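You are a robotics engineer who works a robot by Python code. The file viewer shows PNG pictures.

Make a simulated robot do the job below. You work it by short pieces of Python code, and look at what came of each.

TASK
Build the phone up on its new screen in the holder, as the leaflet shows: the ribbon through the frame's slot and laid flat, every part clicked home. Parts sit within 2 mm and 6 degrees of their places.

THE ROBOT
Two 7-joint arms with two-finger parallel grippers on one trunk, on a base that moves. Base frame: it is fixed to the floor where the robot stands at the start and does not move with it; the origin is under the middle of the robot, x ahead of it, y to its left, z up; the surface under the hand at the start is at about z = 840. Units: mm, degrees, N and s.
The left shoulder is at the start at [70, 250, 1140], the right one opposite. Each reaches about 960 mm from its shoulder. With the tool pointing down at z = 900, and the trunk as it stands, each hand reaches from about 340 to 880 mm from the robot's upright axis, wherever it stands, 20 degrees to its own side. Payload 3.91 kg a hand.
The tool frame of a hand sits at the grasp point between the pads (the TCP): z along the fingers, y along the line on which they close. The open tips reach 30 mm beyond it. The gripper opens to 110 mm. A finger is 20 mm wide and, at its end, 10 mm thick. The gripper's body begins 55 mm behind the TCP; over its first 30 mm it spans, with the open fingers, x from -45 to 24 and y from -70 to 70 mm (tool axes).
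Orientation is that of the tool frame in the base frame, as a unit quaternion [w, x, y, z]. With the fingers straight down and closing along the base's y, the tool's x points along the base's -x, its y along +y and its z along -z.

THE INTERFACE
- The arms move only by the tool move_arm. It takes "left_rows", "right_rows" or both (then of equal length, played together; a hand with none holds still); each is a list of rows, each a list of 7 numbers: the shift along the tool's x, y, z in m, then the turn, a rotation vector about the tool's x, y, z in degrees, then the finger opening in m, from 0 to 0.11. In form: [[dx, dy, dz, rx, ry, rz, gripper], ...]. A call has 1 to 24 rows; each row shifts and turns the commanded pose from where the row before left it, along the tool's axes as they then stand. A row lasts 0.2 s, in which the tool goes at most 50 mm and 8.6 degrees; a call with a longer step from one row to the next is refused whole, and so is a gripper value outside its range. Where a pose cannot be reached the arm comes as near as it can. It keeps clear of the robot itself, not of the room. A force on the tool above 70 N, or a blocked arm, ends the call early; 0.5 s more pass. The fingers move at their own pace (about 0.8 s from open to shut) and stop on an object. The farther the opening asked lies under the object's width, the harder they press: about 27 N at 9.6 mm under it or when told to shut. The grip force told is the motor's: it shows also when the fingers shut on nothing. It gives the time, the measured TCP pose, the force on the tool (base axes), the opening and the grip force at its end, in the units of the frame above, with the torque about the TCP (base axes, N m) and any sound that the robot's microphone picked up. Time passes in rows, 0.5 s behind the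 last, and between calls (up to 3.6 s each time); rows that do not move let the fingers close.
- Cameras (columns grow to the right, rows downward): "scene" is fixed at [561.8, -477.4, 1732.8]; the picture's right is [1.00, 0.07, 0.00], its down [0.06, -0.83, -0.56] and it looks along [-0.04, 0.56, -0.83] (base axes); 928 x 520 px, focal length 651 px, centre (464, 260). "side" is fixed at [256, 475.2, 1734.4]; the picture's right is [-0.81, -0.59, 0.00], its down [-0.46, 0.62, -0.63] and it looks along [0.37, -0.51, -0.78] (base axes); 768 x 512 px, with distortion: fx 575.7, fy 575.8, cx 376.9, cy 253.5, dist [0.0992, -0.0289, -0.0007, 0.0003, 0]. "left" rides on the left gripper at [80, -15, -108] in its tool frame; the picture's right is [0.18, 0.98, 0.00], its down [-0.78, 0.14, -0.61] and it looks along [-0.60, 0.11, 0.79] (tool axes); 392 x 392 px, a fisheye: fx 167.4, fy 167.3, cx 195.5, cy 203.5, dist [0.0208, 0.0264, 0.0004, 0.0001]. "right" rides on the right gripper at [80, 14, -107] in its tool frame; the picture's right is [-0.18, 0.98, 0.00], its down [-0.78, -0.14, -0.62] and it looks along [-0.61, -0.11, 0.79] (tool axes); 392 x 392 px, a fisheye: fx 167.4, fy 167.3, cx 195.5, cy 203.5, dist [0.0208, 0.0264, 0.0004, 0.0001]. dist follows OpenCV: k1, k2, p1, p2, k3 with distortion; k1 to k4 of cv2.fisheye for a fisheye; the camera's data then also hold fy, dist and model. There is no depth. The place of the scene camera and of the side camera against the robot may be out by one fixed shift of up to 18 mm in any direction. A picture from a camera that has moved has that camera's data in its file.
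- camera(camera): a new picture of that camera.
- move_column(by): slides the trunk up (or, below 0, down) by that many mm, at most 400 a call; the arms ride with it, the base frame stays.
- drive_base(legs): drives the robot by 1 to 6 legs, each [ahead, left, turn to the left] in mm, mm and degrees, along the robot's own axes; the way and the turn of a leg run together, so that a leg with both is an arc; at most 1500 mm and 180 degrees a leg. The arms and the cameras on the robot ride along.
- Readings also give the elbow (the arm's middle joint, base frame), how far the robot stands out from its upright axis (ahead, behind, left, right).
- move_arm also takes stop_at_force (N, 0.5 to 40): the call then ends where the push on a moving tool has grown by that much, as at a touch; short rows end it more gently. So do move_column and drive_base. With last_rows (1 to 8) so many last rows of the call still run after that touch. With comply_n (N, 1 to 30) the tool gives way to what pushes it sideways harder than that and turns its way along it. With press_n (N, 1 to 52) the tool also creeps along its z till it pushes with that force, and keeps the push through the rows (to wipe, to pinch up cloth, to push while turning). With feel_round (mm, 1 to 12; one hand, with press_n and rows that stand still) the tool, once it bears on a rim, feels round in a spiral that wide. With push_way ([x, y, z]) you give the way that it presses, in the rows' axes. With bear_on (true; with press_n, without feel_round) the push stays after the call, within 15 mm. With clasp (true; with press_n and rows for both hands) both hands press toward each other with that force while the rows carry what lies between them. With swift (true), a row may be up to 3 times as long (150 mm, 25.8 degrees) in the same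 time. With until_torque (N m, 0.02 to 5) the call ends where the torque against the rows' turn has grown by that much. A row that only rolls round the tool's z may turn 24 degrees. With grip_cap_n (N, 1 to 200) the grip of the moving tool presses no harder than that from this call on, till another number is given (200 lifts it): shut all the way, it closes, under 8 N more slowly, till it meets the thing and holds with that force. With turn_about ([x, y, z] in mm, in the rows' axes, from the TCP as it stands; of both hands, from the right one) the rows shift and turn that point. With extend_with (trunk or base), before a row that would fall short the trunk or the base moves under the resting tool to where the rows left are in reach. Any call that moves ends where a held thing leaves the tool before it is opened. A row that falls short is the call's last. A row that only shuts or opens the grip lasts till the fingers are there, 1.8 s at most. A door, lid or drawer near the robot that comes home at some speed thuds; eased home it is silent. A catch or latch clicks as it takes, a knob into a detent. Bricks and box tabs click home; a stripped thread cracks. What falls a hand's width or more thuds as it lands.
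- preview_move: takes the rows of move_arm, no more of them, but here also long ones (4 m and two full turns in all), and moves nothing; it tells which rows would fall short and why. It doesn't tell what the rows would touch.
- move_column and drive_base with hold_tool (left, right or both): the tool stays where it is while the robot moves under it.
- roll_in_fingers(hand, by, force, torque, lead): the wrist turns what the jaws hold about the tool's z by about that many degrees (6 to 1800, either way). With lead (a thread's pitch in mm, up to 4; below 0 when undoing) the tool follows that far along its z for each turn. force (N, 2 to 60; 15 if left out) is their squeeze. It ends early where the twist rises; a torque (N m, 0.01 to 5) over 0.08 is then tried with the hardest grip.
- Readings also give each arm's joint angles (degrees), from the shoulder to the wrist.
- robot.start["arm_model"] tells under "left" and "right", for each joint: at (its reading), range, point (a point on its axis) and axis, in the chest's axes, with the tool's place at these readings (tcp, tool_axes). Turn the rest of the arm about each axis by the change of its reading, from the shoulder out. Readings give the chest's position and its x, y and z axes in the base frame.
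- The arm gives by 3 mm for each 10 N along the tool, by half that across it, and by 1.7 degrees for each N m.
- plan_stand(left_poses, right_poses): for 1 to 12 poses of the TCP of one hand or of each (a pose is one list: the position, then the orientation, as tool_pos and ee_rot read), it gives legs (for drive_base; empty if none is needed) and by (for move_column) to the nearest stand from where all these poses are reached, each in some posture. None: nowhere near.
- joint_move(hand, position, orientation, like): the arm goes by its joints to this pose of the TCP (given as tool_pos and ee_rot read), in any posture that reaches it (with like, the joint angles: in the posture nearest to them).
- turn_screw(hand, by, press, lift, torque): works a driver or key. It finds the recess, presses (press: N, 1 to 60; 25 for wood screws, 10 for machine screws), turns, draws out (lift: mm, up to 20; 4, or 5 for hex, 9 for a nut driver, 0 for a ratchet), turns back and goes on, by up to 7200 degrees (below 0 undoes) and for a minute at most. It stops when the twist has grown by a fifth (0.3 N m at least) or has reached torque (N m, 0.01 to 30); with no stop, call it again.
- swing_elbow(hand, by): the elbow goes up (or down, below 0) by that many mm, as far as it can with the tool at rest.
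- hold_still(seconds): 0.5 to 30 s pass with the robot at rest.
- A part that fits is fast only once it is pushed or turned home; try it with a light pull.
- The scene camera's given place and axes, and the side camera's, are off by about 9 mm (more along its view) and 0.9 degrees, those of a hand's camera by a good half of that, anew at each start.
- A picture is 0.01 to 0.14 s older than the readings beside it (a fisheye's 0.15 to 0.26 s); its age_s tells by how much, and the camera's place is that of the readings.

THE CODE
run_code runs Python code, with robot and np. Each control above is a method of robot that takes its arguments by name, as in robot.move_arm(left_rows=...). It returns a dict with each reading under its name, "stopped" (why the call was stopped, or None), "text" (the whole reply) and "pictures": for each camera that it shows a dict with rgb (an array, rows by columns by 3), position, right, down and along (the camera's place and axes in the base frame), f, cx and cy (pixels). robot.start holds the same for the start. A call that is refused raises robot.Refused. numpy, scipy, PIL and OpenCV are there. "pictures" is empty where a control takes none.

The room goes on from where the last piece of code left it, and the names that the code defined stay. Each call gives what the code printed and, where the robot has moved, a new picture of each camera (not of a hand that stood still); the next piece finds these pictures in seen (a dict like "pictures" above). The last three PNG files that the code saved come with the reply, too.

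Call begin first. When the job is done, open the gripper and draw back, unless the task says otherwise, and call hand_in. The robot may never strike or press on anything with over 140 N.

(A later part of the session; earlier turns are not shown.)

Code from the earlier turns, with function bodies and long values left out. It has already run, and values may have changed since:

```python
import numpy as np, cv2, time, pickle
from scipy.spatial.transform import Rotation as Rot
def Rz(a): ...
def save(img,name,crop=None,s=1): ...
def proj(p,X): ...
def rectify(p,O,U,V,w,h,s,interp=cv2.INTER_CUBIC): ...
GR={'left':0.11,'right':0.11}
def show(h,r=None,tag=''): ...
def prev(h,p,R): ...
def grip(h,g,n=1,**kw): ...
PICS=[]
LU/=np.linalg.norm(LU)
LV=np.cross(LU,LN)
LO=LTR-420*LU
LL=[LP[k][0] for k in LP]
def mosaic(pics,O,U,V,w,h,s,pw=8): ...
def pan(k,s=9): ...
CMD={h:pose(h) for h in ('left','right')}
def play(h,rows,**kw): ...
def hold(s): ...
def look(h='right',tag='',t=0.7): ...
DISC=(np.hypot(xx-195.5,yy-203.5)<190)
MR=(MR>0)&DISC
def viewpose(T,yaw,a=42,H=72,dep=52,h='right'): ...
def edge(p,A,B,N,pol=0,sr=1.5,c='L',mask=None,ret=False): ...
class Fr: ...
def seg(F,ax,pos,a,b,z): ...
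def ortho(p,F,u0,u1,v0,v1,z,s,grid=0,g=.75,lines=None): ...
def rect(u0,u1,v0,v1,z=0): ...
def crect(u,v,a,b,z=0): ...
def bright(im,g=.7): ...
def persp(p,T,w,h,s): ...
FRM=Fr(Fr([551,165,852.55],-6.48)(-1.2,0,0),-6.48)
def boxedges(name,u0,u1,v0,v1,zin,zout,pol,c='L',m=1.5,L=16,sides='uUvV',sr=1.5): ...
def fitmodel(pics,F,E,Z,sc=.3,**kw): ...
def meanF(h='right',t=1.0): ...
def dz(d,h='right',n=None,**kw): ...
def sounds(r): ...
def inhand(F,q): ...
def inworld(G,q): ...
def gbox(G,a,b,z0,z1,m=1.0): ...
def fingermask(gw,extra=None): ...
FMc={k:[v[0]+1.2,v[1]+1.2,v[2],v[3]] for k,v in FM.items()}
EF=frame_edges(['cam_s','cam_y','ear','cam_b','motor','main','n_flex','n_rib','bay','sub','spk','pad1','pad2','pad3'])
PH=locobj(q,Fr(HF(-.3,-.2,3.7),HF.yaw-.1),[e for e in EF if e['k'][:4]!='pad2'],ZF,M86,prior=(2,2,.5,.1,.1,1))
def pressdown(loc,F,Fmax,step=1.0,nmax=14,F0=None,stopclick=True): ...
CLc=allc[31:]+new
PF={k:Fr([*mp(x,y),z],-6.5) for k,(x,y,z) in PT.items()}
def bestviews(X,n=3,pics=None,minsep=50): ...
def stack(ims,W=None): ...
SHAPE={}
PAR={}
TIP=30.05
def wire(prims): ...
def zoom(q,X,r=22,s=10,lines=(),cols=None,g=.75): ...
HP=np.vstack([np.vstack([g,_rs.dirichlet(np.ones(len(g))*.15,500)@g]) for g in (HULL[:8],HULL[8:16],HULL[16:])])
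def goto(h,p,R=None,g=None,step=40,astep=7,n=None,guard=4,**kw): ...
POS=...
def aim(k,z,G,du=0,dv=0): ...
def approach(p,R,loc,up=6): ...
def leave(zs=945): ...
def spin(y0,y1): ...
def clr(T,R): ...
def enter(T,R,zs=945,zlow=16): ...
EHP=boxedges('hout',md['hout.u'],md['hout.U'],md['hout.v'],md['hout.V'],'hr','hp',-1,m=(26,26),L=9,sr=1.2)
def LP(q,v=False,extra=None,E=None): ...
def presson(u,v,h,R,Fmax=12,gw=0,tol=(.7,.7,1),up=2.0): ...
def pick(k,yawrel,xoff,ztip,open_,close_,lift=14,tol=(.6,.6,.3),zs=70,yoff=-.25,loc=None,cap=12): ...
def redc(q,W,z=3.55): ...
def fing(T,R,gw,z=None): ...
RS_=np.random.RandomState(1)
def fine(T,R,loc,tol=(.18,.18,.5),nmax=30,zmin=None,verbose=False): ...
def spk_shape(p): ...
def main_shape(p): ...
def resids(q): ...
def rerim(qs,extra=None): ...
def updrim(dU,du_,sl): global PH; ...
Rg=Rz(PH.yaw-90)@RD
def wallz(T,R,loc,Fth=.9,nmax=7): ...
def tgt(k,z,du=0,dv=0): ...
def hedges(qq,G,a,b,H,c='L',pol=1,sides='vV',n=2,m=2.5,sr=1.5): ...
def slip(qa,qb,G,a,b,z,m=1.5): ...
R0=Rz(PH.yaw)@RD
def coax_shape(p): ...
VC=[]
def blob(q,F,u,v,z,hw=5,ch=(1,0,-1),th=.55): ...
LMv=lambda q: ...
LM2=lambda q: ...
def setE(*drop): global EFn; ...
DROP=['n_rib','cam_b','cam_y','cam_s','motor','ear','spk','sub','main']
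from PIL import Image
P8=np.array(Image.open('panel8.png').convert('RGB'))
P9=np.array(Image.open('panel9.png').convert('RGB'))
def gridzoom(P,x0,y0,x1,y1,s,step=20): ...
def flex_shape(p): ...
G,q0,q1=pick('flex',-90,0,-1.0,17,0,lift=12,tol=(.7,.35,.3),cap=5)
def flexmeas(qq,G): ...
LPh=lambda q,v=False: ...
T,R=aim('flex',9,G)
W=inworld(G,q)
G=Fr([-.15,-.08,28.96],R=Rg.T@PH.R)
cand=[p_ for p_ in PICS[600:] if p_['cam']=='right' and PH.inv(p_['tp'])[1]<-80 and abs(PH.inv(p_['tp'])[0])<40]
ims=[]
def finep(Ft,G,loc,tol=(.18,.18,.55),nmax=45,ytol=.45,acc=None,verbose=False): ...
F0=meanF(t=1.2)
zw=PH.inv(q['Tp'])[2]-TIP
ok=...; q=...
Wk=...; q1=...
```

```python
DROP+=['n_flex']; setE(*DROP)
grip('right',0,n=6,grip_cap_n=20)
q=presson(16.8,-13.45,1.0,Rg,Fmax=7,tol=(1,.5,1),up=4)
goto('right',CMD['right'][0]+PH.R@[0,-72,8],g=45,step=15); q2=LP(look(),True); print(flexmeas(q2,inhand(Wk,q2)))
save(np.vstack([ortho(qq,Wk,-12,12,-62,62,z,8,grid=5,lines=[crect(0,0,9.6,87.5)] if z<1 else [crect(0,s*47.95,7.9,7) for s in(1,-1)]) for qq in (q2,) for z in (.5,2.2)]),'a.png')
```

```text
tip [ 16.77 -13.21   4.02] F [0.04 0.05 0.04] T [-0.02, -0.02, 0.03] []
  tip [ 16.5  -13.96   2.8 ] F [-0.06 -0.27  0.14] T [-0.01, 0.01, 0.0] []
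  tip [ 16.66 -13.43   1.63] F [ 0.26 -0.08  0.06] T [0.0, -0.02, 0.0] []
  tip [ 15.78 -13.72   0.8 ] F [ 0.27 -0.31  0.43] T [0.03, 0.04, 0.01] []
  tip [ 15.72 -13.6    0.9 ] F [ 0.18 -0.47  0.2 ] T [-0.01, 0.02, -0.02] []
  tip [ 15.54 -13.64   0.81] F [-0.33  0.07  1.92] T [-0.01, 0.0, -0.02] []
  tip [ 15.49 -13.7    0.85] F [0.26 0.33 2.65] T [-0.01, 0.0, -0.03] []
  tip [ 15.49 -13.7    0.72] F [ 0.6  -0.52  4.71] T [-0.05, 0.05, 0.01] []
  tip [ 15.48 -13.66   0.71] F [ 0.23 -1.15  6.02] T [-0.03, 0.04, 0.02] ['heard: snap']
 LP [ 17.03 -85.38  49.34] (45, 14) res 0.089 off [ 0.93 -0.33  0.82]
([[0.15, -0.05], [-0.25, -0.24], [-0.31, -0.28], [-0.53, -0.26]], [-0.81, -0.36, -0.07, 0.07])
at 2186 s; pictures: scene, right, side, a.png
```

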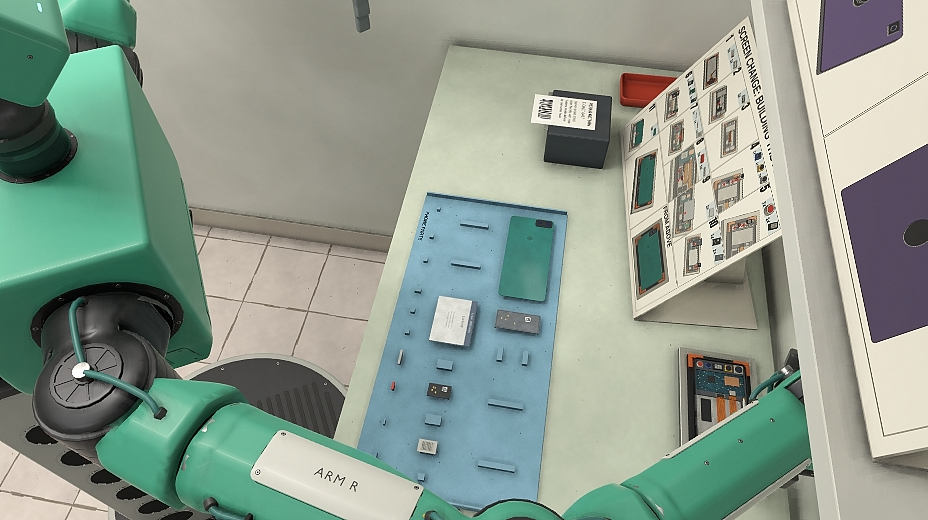

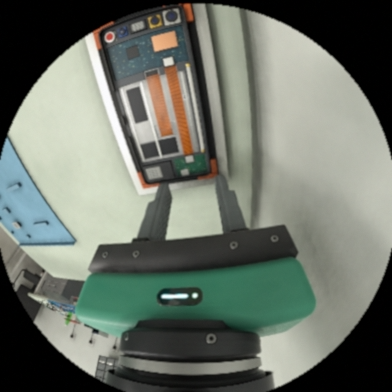

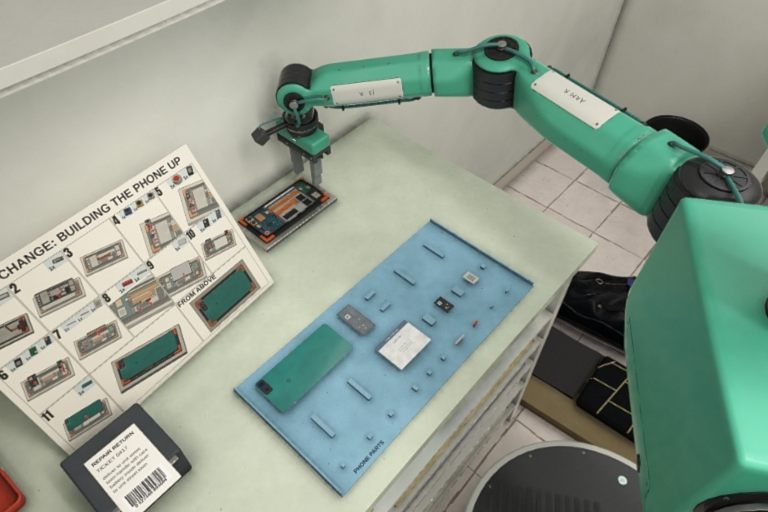

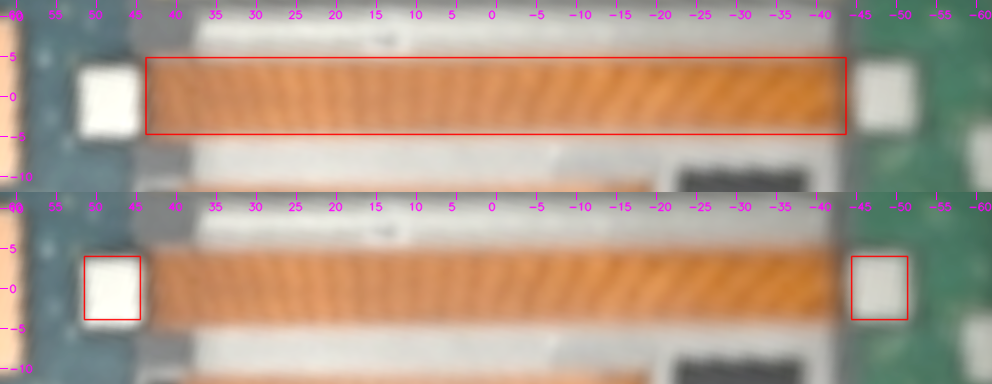

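```python
grip('right',0,n=6,grip_cap_n=20)
print(clr(PH(17,32,TIP+2),Rg),clr(PH(17,32,TIP+10),Rg))
q=presson(17.2,-59,2.3,Rg,Fmax=6,tol=(1,1,1),up=3)
q=presson(17.2,31.5,2.3,Rg,Fmax=6,tol=(1,1,1),up=3)
leave()
F=Fr([*PF['shield'].o[:2],851.05],-6.5)
idx=[i for i,p in enumerate(CLc) if np.linalg.norm(p['position']-F.o)<135]; print(idx)
E=boxedges('s',-13.2,13.2,-8.5,9.5,'t','b',1,m=2,L=8,sr=1.5)
fitmodel([CLc[i] for i in idx]+VC[:4],F,E,dict(t=1.8,b=0.),masks=[MR]*len(idx)+[fingermask(p_['gw']) for p_ in VC[:4]])
save(np.hstack([bright(persp(CLc[i],F(0,0,1),40,40,7)) for i in bestviews(F.o,4,minsep=25)]),'a.png')
```

```text
(np.float64(31.291172329062814), np.float64(18.999999999999943)) (np.float64(27.678516675806993), np.float64(18.999999999999943))
  tip [ 17.1  -58.49   4.39] F [-0.38  0.06 -0.53] T [0.0, -0.05, -0.04] []
  tip [ 16.35 -59.31   3.27] F [ 0.    0.27 -0.44] T [-0.02, -0.01, -0.03] []
  tip [ 16.35 -59.02   2.4 ] F [-0.15 -0.19  0.17] T [0.01, -0.02, 0.02] []
  tip [ 16.35 -59.05   2.32] F [0.08 0.68 1.85] T [0.01, 0.01, -0.05] []
  tip [ 16.28 -59.07   2.3 ] F [-0.28 -0.21  2.55] T [0.01, 0.0, 0.0] []
  tip [ 16.24 -59.08   2.27] F [-0.22 -0.14  4.18] T [0.02, 0.02, 0.02] []
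  tip [ 16.22 -59.03   2.34] F [-0.41 -0.47  5.92] T [-0.02, 0.04, -0.01] []
  tip [ 16.18 -59.12   2.33] F [-0.25  0.35  8.  ] T [0.04, 0.02, 0.03] []
  tip [16.87 30.74  3.99] F [-0.18 -0.34  0.12] T [-0.01, 0.02, -0.01] []
  tip [16.41 31.12  2.95] F [-0.32  0.04  1.2 ] T [0.06, 0.04, -0.02] []
  tip [16.4  31.06  2.96] F [-0.33 -0.06  1.07] T [0.02, -0.02, 0.03] []
  tip [16.44 31.24  2.81] F [-0.46 -1.07  3.74] T [-0.01, 0.0, 0.0] []
  tip [16.46 31.24  2.76] F [-0.89 -0.66  5.65] T [0.01, 0.02, 0.0] []
  tip [16.45 31.23  2.77] F [-0.77 -0.38  5.65] T [-0.01, 0.05, -0.03] []
  tip [16.43 31.32  2.75] F [-0.91 -0.85  7.39] T [0.0, 0.04, -0.01] []
[27, 28, 31, 32, 33, 34, 35]
n 45 res 0.049 yaw -6.61 {'b': 0.69, 't': 1.47} {'s.U': 12.23, 's.V': 9.35, 's.u': -13.74, 's.v': -8.56}
at 2228 s; pictures: scene, right, side, a.png
```

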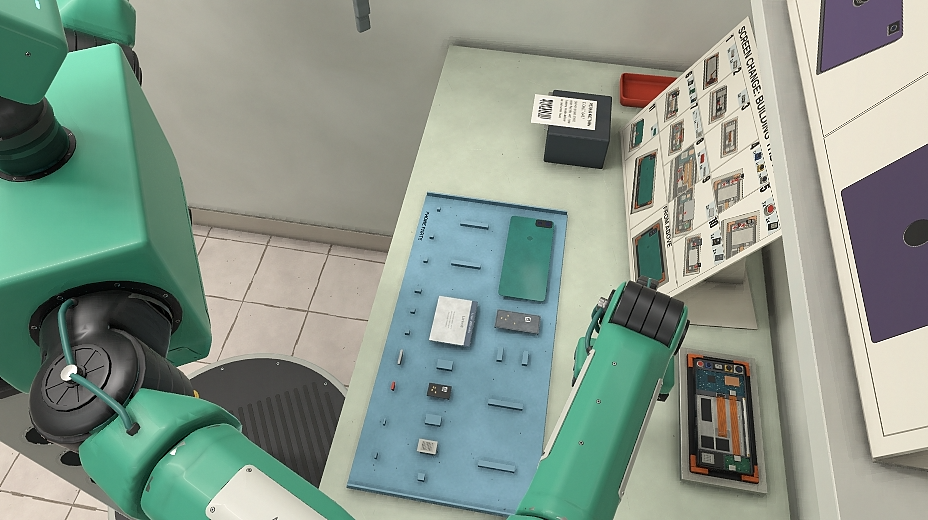

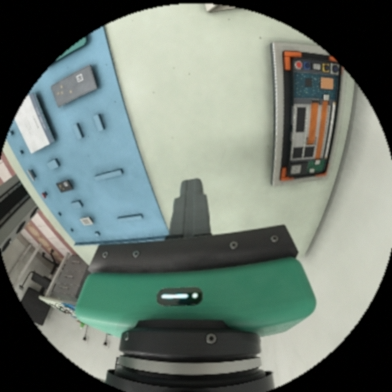

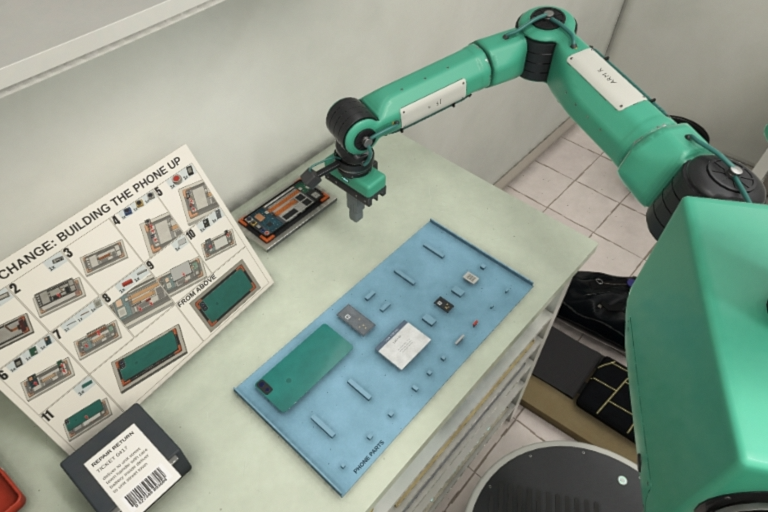

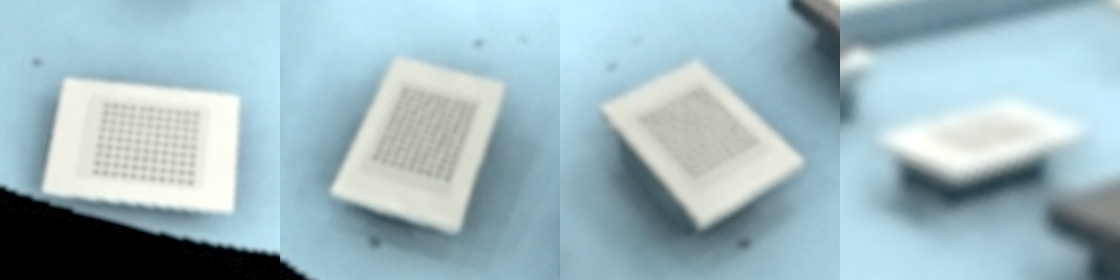

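```python
PF['shield']=Fr(F(-.75,.4,0),-6.6)
SHAPE['shield']=lambda p:[('box',0,0,26,17.9,0,1.45)]; PAR['shield']={}
grip('right',26,grip_cap_n=5); spin(-96.5,-6.6)
print(prev('right',PF['shield'](0,0,TIP+60),R0),prev('right',PF['shield'](0,0,TIP),R0))
G,q0,q1=pick('shield',0,0,-.5,25,0,lift=12,tol=(.7,.5,.3),cap=5,zs=55)
ims=[]
for qq in (q0,q1):
    if qq is None: continue
    W=inworld(G,qq); ims.append(np.hstack([zoom(qq,W(0,0,1),r=28,s=8,lines=[W(l) for l in wire(SHAPE['shield'](PAR['shield']))]),zoom(qq,W(0,0,1),r=28,s=8)]))
    print(hedges(qq,G,26,17.9,1.45,c='R',pol=1,sides='uU'))
save(stack(ims),'a.png'); print(G.R)
```

```text
every row is in reach every row is in reach
above [-0.53 -1.27 -7.8 ]
  fine ok after 3 err(tool) [ 0.43 -0.29 -0.3 ]
 right p [ 511.3 -176.5  880.4] rot [ 0.23  0.   -6.42] F [ 0.  -1.2  0.7] w 17.5 g 5.1 |  
G [ 0.62 -0.33 29.33] tips above bottom -0.7245050863042835
 right p [ 512.5 -176.6  892. ] rot [ 0.23  0.   -6.42] F [ 0.2 -0.1 -0.1] w 17.5 g 4.9 |  
{'u': [0.0, 0.32], 'U': [-0.78, -0.79]}
{'u': [0.35, 0.35], 'U': [-1.0, -0.83]}
[[-1. -0.  0.]
 [-0.  1.  0.]
 [-0.  0. -1.]]
at 2251 s; pictures: scene, right, side, a.png
```

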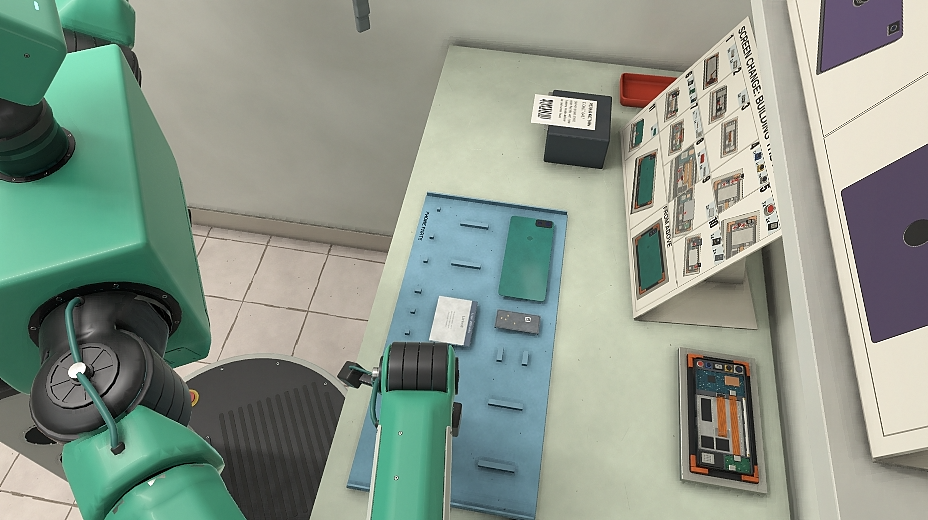

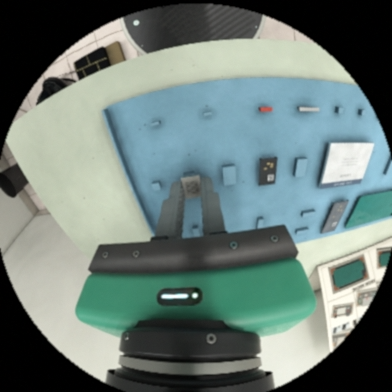

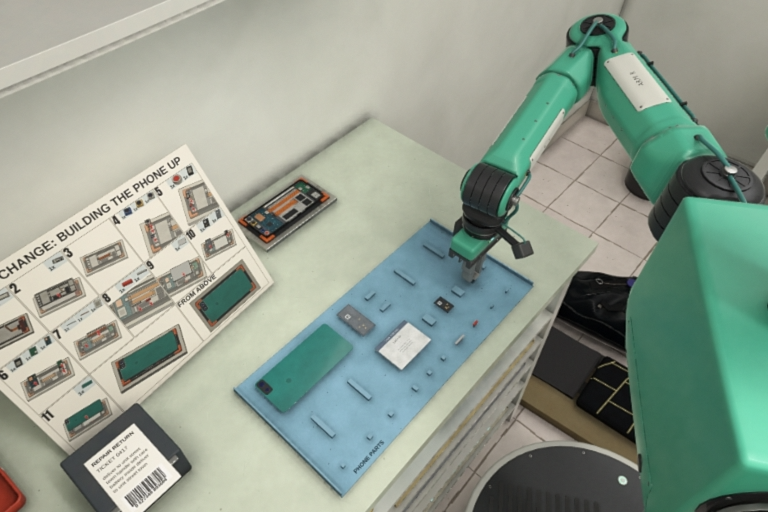

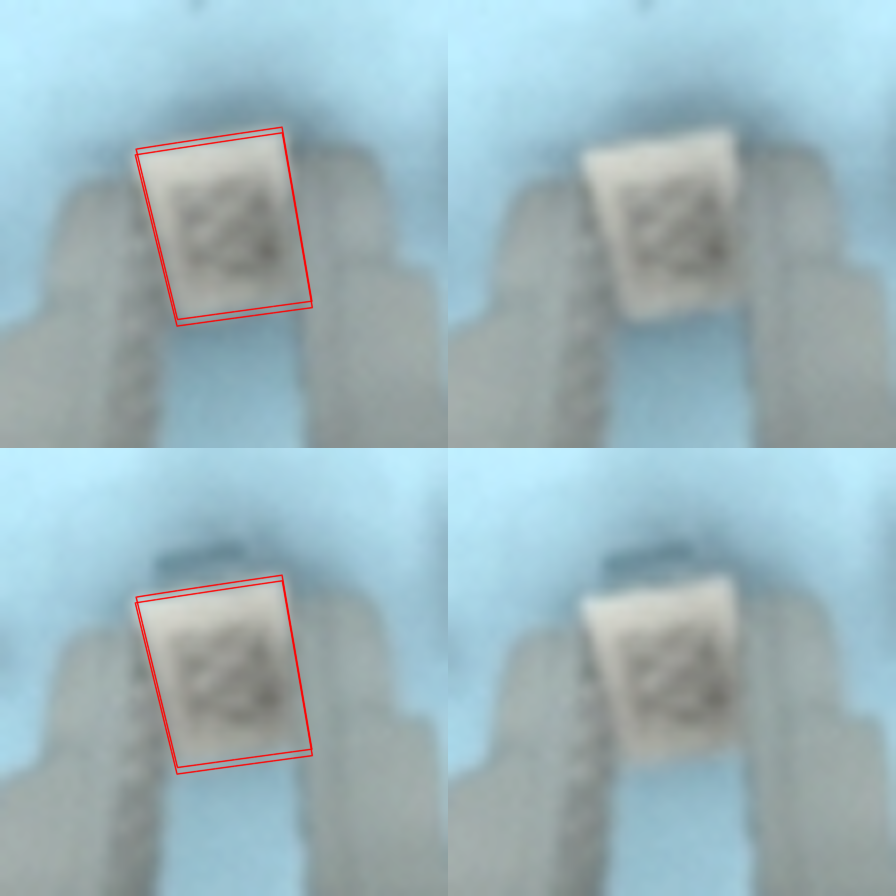

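```python
G=Fr([.85,-.2,29.35],R=R0.T@PH.R); qref=q1
DROP+=['k']; setE(*DROP)
LPh=lambda q,v=False:LP(q,v,extra=[gbox(G,26,17.9,0,1.5)])
T,R=aim('shield',8,G); print(PH.inv(T),clr(T,R))
enter(T+[0,0,6],R,zlow=14)
approach(T,R,LPh,up=3)
q=LPh(look(),True); resids(q); print(slip(qref,q,G,26,17.9,1.45))
F0=meanF(t=1.2); q,d=pressdown(LPh,PH,.9,step=.8,nmax=6,F0=F0); zw=PH.inv(q['Tp'])[2]-TIP; dz(2.2); print(zw)
q,ok=finep(tgt('shield',zw+.6+.7),G,LPh,tol=(.25,.25,.55),nmax=40,ytol=.6)
if ok:
    r=grip('right',21.5,n=2); print(sounds(r)); q1=LP(look(),True)
    dz(8,n=2); goto('right',CMD['right'][0]+PH.R@[30,-12,2],g=60,step=15); q2=LP(look(),True)
    Wk=tgt('shield',.92); 
    for qq in (q1,q2): print(hedges(qq,inhand(Wk,qq),26,17.9,1.45,c='L',pol=1,sides='uUvV'))
    save(np.hstack([ortho(qq,PH,-38,38,26,84,2.3,7,grid=5,lines=[crect(*POS['shield'],26,17.9)]) for qq in (q1,q2)]),'a.png')
```

```text
[-11.25  52.1   37.35] (np.float64(39.16113382746666), np.float64(47.24999999999999))
approach [ 0.74 -0.06 -3.24]
 LP [-11.29  52.36  37.69] (19, 13) res 0.060 off [ 1.2  -0.42 -0.45]
   bay.U [-0.1]
   bay.v [0.07, -0.14, -0.33]
   bay.V [0.14, 0.21]
   pad1.u [0.38, 0.3]
   pad1.U [0.05, 0.02]
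   pad1.v [0.19]
   pad1.V [-0.2]
   pad2.U [0.02]
   pad2.v [0.63]
   pad2.V [-0.44]
   pad3.u [0.81]
   pad3.U [-0.09]
   pad3.v [0.56]
   pad3.V [-0.15]
   cu.v [-0.24]
   hout.u [-0.05, 0.03, -0.07, -0.03, -0.05, -0.04, -0.05, -0.03, 0.0, -0.07, 0.05, 0.01, -0.03, -0.07]
   hout.V [-0.13, 0.03, 0.11, -0.02]
(array([-0.17, -0.08]), 0.93)
  tip [-11.15  51.97   6.59] F [0.19 0.2  0.25] T [0.0, 0.0, -0.01] []
  tip [-11.15  52.02   6.62] F [ 0.17 -0.13  0.12] T [0.02, -0.02, -0.03] []
  tip [-11.22  52.67   5.1 ] F [ 0.28  0.26 -0.07] T [0.02, 0.0, 0.0] []
  tip [-11.04  52.19   4.25] F [-0.15  0.33  0.67] T [0.04, 0.0, 0.01] []
  tip [-11.03  52.17   4.25] F [0.35 0.28 0.61] T [0.02, 0.01, -0.01] []
  tip [-11.08  52.05   4.07] F [0.45 0.34 2.47] T [0.1, 0.0, 0.0] []
4.065777275004574
  finep ok after 7 err [-0.26 -0.21 -0.27] yaw -0.18
[]
 LP [-10.83  52.65  34.81] (20, 12) res 0.126 off [1.11 0.11 0.04]
 LP [18.6  40.32 45.57] (30, 16) res 0.112 off [ 1.19 -0.15  0.54]
{'u': [0.14, 0.04], 'U': [0.09, 0.03], 'v': [-0.29, -0.14], 'V': [-0.02, -0.2]}
{'u': [-0.27, -0.23], 'U': [0.02, -0.19], 'v': [-0.47, -0.44], 'V': [0.05, 0.22]}
at 2291 s; pictures: scene, right, side, a.png
```

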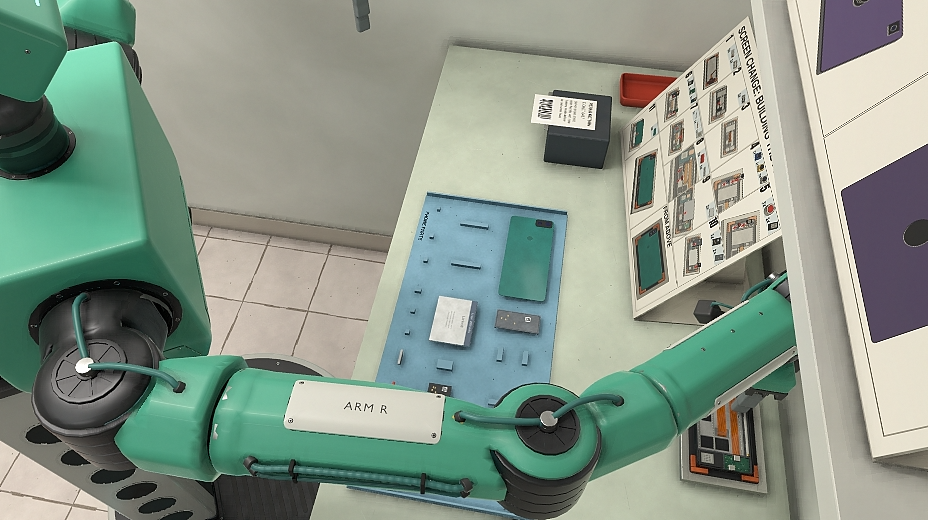

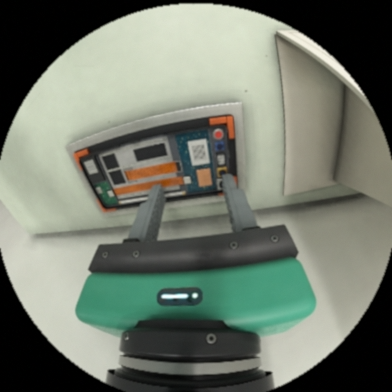

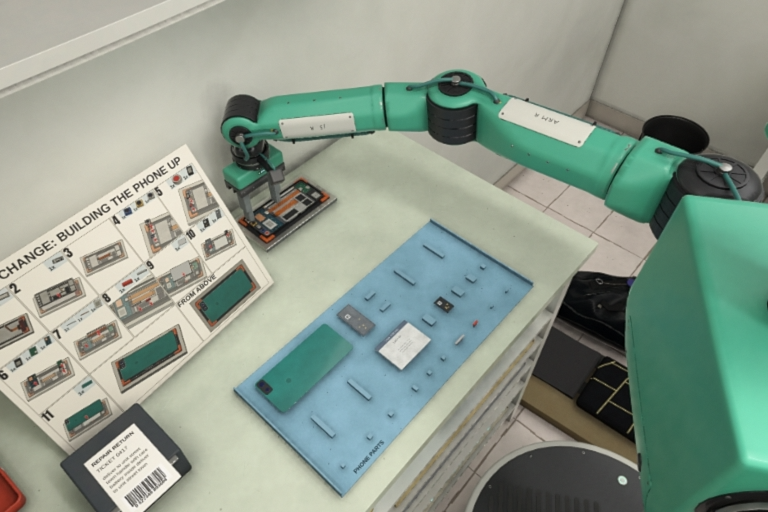

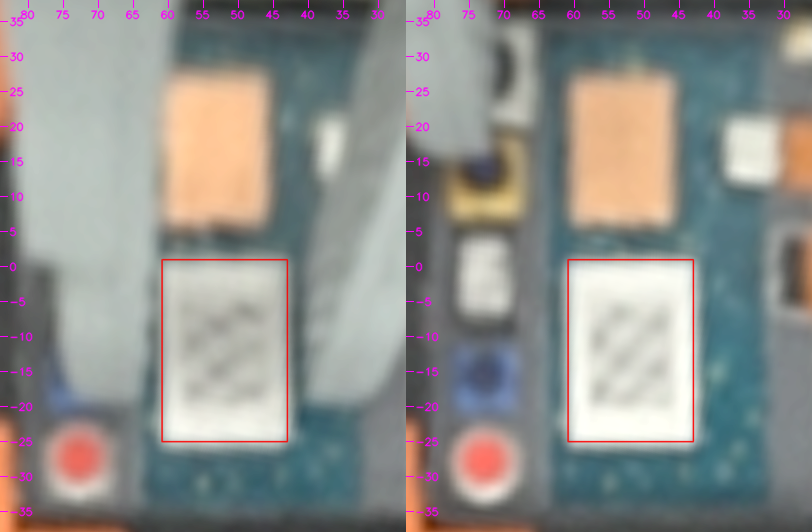

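```python
grip('right',0,n=6,grip_cap_n=20)
q=presson(-12.1,51.7,2.5,R0,Fmax=9,tol=(1,1,1),up=3)
goto('right',CMD['right'][0]+PH.R@[30,-12,5],g=60,step=15); q2=LP(look(),True)
print(hedges(q2,inhand(Wk,q2),26,17.9,1.45,c='L',pol=1,sides='uUvV'))
save(np.hstack([ortho(qq,PH,-38,38,26,84,2.3,7,grid=5,lines=[crect(*POS['shield'],26,17.9)]) for qq in (q2,)]),'a.png')
```

```text
tip [-12.24  51.39   4.3 ] F [ 0.06 -0.46  0.04] T [-0.03, -0.01, -0.01] []
  tip [-12.22  51.67   3.32] F [-0.2  -0.29 -0.03] T [0.01, -0.01, 0.0] []
  tip [-12.1   51.89   2.83] F [0.21 0.31 2.07] T [0.02, -0.05, -0.01] ['heard: snap']
 LP [17.78 39.46 44.94] (26, 17) res 0.093 off [ 0.59 -1.99 -0.31]
{'u': [-0.11, -0.24], 'U': [0.05, -0.07], 'v': [-0.42, -0.42], 'V': [0.08, 0.23]}
at 2309 s; pictures: scene, side, a.png
```

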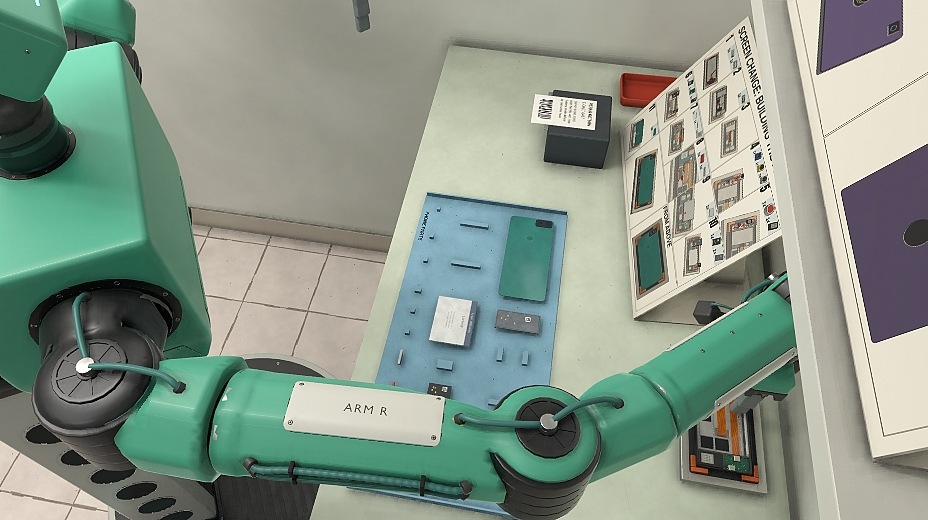

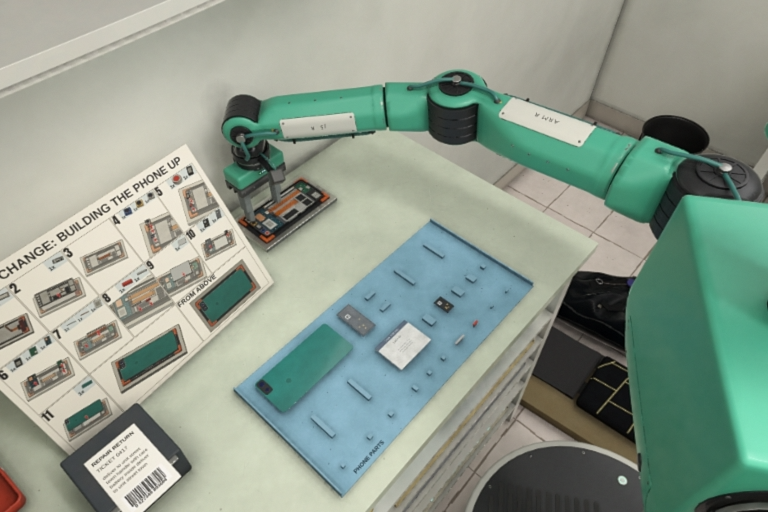

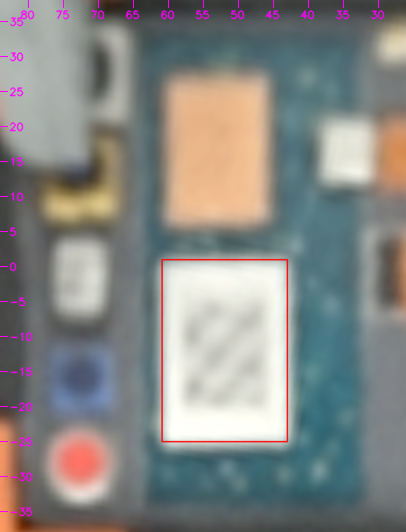

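```python
goto('right',PH(-10,0,TIP+40),R0,g=0,step=20)
VN=[]
def closeP(T,yaw,**k):
    p,R=viewpose(T,yaw,**k); low=min(PH.inv(p+R@[x,s*12,30])[2] for s in(1,-1) for x in(10,-10)); assert low>15,low
    r=goto('right',p,R,step=25)
    if r['stopped'] or 'out of reach' in r['text']: show('right'); raise SystemExit
    q=look('right','cl',t=1.0); VN.append(q); return q
for v_,k in ((-20,dict(a=42,H=66,dep=68)),(10,dict(a=42,H=66,dep=68)),(10,dict(a=50,H=52,dep=55)),(-20,dict(a=50,H=52,dep=55)),(-5,dict(a=52,H=45,dep=35))):
    p,R=viewpose(PH(-36,v_,4),PH.yaw,**k); print(PH.inv(p),clr(p,R),prev('right',p,R))
```

```text
[ 79.17 -37.64  45.1 ] (np.float64(127.79291158586034), np.float64(21.194943185337607)) every row is in reach
[79.17 -7.64 45.1 ] (np.float64(98.2727101688914), np.float64(21.19494318533762)) every row is in reach
[71.51 -7.64 51.09] (np.float64(101.40346963307977), np.float64(38.70184918515622)) every row is in reach
[ 71.51 -37.64  51.09] (np.float64(130.31295325136364), np.float64(38.701849185156206)) every row is in reach
[ 43.73 -22.64  49.11] (np.float64(115.15677155581537), np.float64(68.90271066343139)) every row is in reach
at 2311 s; pictures: scene, right, side
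```

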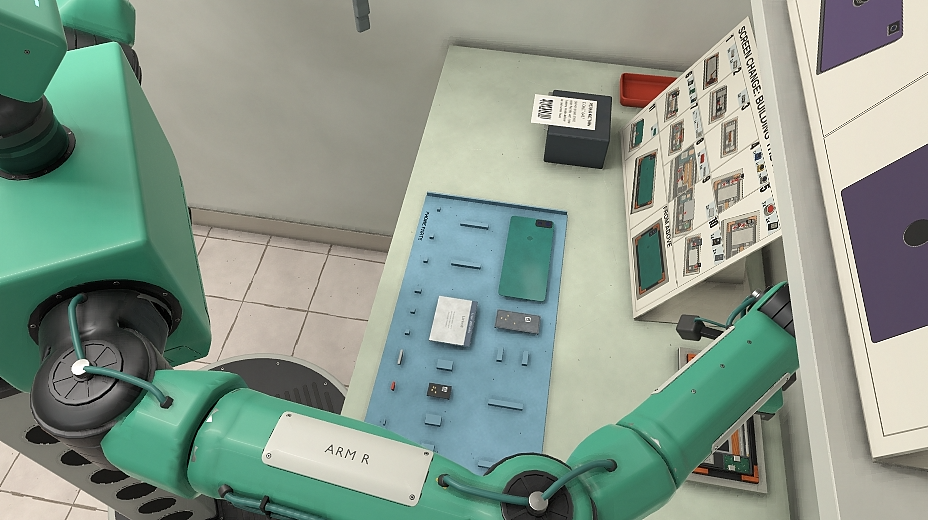

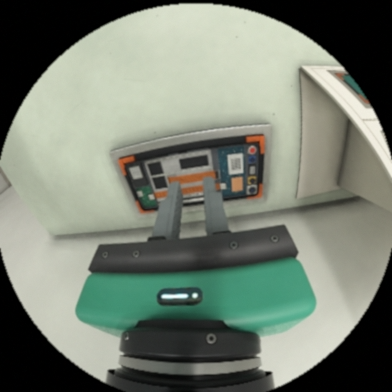

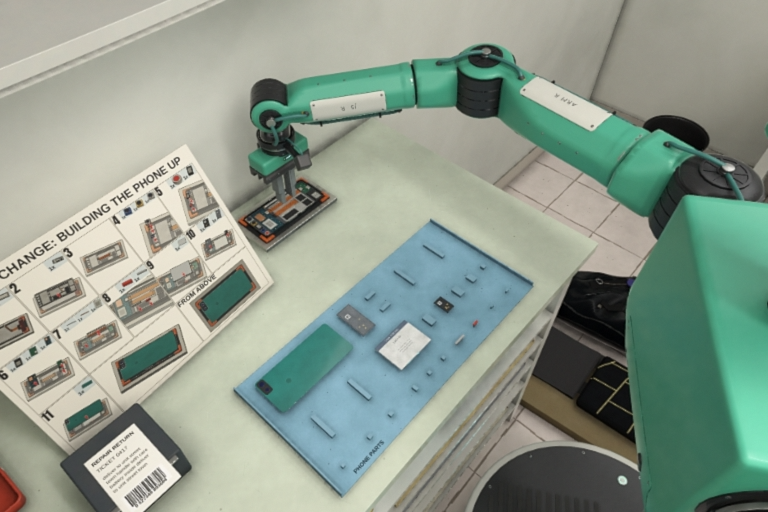

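```python
HP=np.vstack([HP,[(x,y,z) for x in(-10,10) for y in(-65,-12,12,65) for z in(30,0,-30)]])
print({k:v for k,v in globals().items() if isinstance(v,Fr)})
```

```text
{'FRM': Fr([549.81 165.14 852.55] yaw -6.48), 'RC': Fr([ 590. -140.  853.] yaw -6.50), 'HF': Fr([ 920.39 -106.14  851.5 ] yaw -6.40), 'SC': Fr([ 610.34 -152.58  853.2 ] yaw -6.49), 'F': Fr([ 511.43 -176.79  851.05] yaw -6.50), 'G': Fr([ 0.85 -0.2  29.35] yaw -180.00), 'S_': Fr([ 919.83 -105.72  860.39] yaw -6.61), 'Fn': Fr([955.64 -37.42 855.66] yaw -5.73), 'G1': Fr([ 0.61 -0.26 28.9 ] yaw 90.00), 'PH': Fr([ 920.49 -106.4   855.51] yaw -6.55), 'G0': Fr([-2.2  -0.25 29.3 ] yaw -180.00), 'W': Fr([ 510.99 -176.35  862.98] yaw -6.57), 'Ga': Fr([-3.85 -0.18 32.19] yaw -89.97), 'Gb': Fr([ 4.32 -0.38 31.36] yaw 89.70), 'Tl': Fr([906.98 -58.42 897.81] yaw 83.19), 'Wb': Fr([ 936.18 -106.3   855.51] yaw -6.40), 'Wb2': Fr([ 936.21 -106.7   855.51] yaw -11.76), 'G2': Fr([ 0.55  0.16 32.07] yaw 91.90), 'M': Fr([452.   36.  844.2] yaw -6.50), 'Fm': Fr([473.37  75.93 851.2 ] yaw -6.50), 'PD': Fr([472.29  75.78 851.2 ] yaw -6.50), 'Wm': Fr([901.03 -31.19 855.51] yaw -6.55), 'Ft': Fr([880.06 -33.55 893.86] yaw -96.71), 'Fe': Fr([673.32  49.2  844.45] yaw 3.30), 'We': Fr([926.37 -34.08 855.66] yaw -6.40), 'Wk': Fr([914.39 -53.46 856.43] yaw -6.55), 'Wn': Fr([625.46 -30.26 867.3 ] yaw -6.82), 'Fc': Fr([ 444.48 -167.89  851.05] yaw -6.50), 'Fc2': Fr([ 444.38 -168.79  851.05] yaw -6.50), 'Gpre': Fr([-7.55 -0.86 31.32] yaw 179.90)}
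at 2311 s; pictures: none, as the robot has not moved
```

```python
ims=[]
X=FRM(-36,0,4); c=[]
for i,p_ in enumerate(CLc):
    uv=proj(p_,X).round().astype(int)
    if uv.min()<20 or uv.max()>372 or not MR[uv[1]-5:uv[1]+5,uv[0]-5:uv[0]+5].all(): continue
    c.append((np.linalg.norm(p_['position']-X),i))
c.sort(); print([(i,round(d),FRM.inv(CLc[i]['position']).round().tolist()) for d,i in c[:8]])
save(np.vstack([ortho(CLc[i],FRM,-45,-27,-40,40,6,12,grid=5,g=.5) for d,i in c[:6]]),'a.png')
rows=[]
for k in ('pow','vol'):
    F=PF[k]; idx=bestviews(F.o,5,minsep=15); print(k,[(i,F.inv(CLc[i]['position']).round().tolist()) for i in idx])
    rows.append(np.hstack([bright(persp(CLc[i],F(0,0,-2),32,26,8)) for i in idx]))
save(stack(rows),'b.png')
```

```text
[(5, 77, [-66.0, 17.0, 73.0]), (6, 80, [-67.0, -28.0, 72.0]), (20, 93, [28.0, -4.0, 72.0]), (9, 98, [3.0, 59.0, 72.0]), (18, 113, [55.0, -1.0, 71.0]), (19, 128, [52.0, 62.0, 72.0]), (17, 134, [58.0, -67.0, 72.0]), (11, 138, [-86.0, 109.0, 72.0])]
pow [(34, [56.0, 22.0, 73.0]), (25, [56.0, 43.0, 71.0]), (26, [-17.0, 76.0, 71.0]), (35, [52.0, -73.0, 73.0]), (24, [57.0, 100.0, 71.0])]
vol [(34, [56.0, -25.0, 72.0]), (24, [58.0, 53.0, 70.0]), (14, [-17.0, 77.0, 70.0]), (15, [55.0, 115.0, 70.0]), (32, [116.0, -109.0, 70.0])]
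at 2311 s; pictures: a.png, b.png
```

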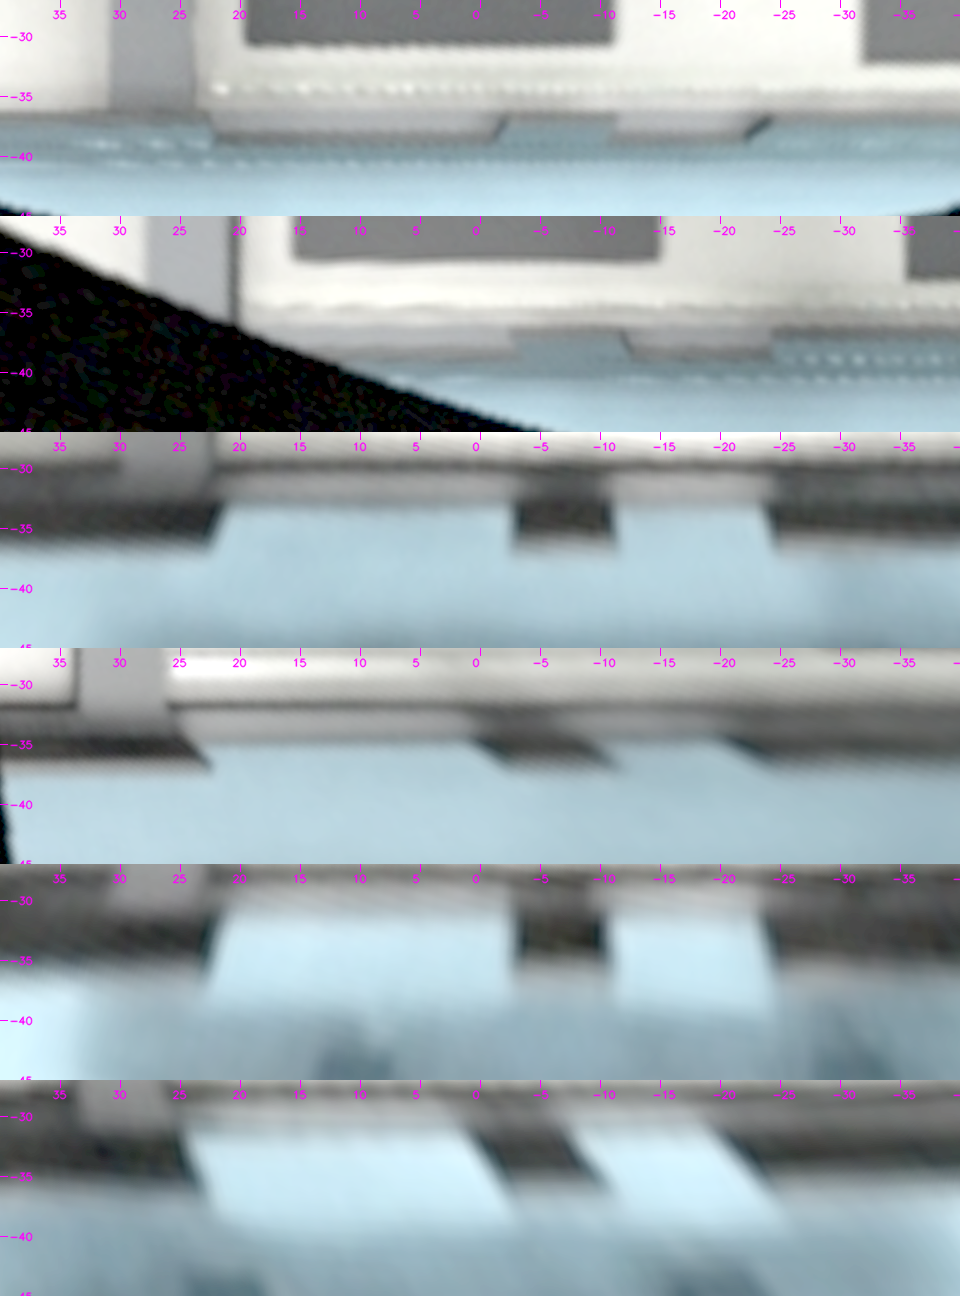

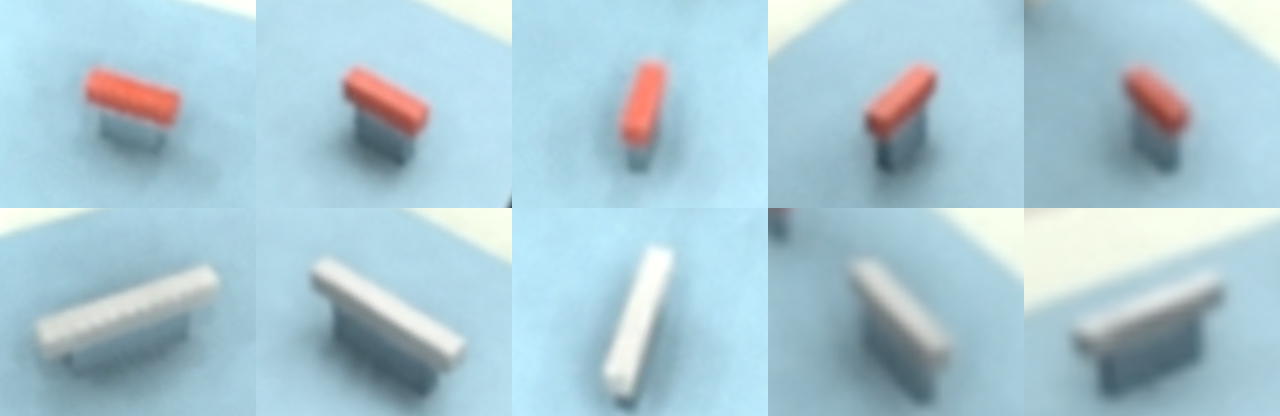

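```python
for i in (5,6,20,9,18):
    p_=CLc[i]; cl=FRM.inv(p_['position']); out=[]
    ims=[]
    prof=ortho(p_,FRM,-45,-27,-8.5,-5.5,6,10,g=0).astype(float).mean(1)
    print(i,cl.round(),np.round(prof.mean(1)[30:150:3]).astype(int))
ims=[]
for i in (5,20,18):
    p_=CLc[i]; ims.append(bright(rectify(p_,FRM(-36.8,35,10),-FRM.R[:,1],-FRM.R[:,2],70,14,14),.5))
    im=ims[-1]=np.ascontiguousarray(ims[-1])
    for v in range(-30,35,5): x=int((35-v)*14); cv2.line(im,(x,0),(x,8),(255,0,255),1); cv2.putText(im,str(v),(x-8,20),0,.4,(255,0,255),1)
    for z in range(-2,10,2): y=int((10-z)*14); cv2.line(im,(0,y),(8,y),(255,0,255),1); cv2.putText(im,str(z),(10,y+4),0,.4,(255,0,255),1)
save(np.vstack(ims),'a.png')
```

```text
5 [-66.  17.  73.] [ 32  34  50  80 112 131 136 133 126 118 114 115 119 123 125 117 104  96  94  91  79  62  51  50  53  55  56  56  57  56  54  55  57  57  62  75  86  90  94
 100]
6 [-67. -28.  72.] [ 42  44  62  97 128 143 146 144 144 148 155 158 160 157 151 130 108 103 101  95  79  64  55  54  56  56  56  57  58  58  57  57  57  56  58  66  78  84  90
  96]
20 [28. -4. 72.] [ 20  19  20  22  23  22  20  18  16  13  11  10  10  10  11  11  14  19  29  41  55  69  81  93 102 111 118 121 123 124 124 124 123 122 121 121 120 120 119
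 118]
9 [ 3. 59. 72.] [137 132 125 112  92  70  53  48  51  56  57  55  50  43  35  28  23  20  22  28  38  49  62  77  94 111 125 135 141 144 146 146 147 148 148 149 150 151 151
 151]
18 [55. -1. 71.] [29 27 24 21 17 15 12 11 10  9  9  9 10 12 16 23 32 42 52 63 73 80 86 91 94 95 95 95 94 92 91 89 88 87 86 85 85 85 85 85]
at 2311 s; pictures: a.png
```

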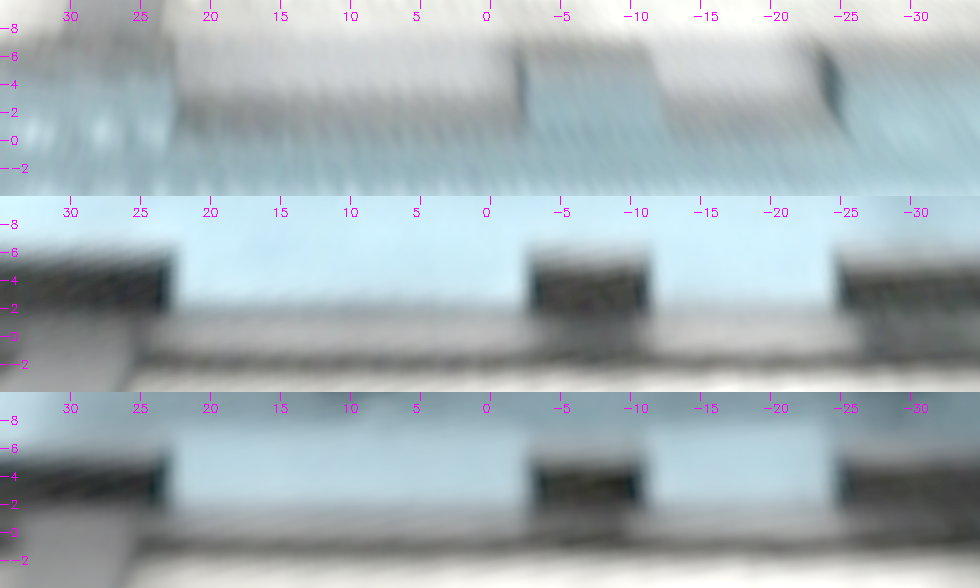

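```python
im=mosaic(LL,LO+(9.5+80.8*1)*LU+(31+87.5*2-2)*LV,LU,LV,330,94,4); save(im,'a.png')
save(pan(11),'b.png')
P10=np.array(Image.open('panel10.png').convert('RGB'))
save(np.vstack([gridzoom(P9,260,560,600,700,3),gridzoom(P10,300,530,640,670,3),gridzoom(P8,280,480,620,680,3)]),'c.png')
```

```text
Traceback (most recent call last):
  File "code165", line 1, in <module>
    im=mosaic(LL,LO+(9.5+80.8*1)*LU+(31+87.5*2-2)*LV,LU,LV,330,94,4); save(im,'a.png')
  File "code9", line 33, in mosaic
    out=acc/(ws[...,None]+1e-9); out=out+1.2*(out-cv2.GaussianBlur(out,(0,0),s*.5))
             ^^
UnboundLocalError: cannot access local variable 'ws' where it is not associated with a value
at 2311 s; pictures: none, as the robot has not moved
```

```python
P10=np.array(Image.open('panel10.png').convert('RGB'))
save(np.vstack([gridzoom(P9,260,560,600,700,3),gridzoom(P10,300,530,640,670,3),gridzoom(P8,280,480,620,680,3)]),'c.png')
lp=[p_ for p_ in PICS[:60] if p_['cam'] in('left','right')]
ims=[]
for uc in (180,330):
    X=LO+uc*LU+250*LV; c=[]
    for p_ in lp:
        uv=proj(p_,X)
        if np.hypot(uv[0]-195.5,uv[1]-203.5)<165 and uv[1]<200: c.append((np.linalg.norm(p_['position']-X),p_['id']))
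    c.sort(); print(uc,c[:4])
    for d,i in c[:1]: ims.append(bright(rectify(PICS[i],X-90*LU-50*LV,LU,LV,180,100,6)))
save(np.vstack(ims),'a.png')
```

```text
180 [(np.float64(130.0635361987412), 20), (np.float64(162.40830804713812), 19), (np.float64(171.1208540369884), 30), (np.float64(197.47192614404878), 18)]
330 [(np.float64(139.29591902883053), 16), (np.float64(263.242138138914), 0), (np.float64(313.0251527196711), 1)]
at 2311 s; pictures: c.png, a.png
```

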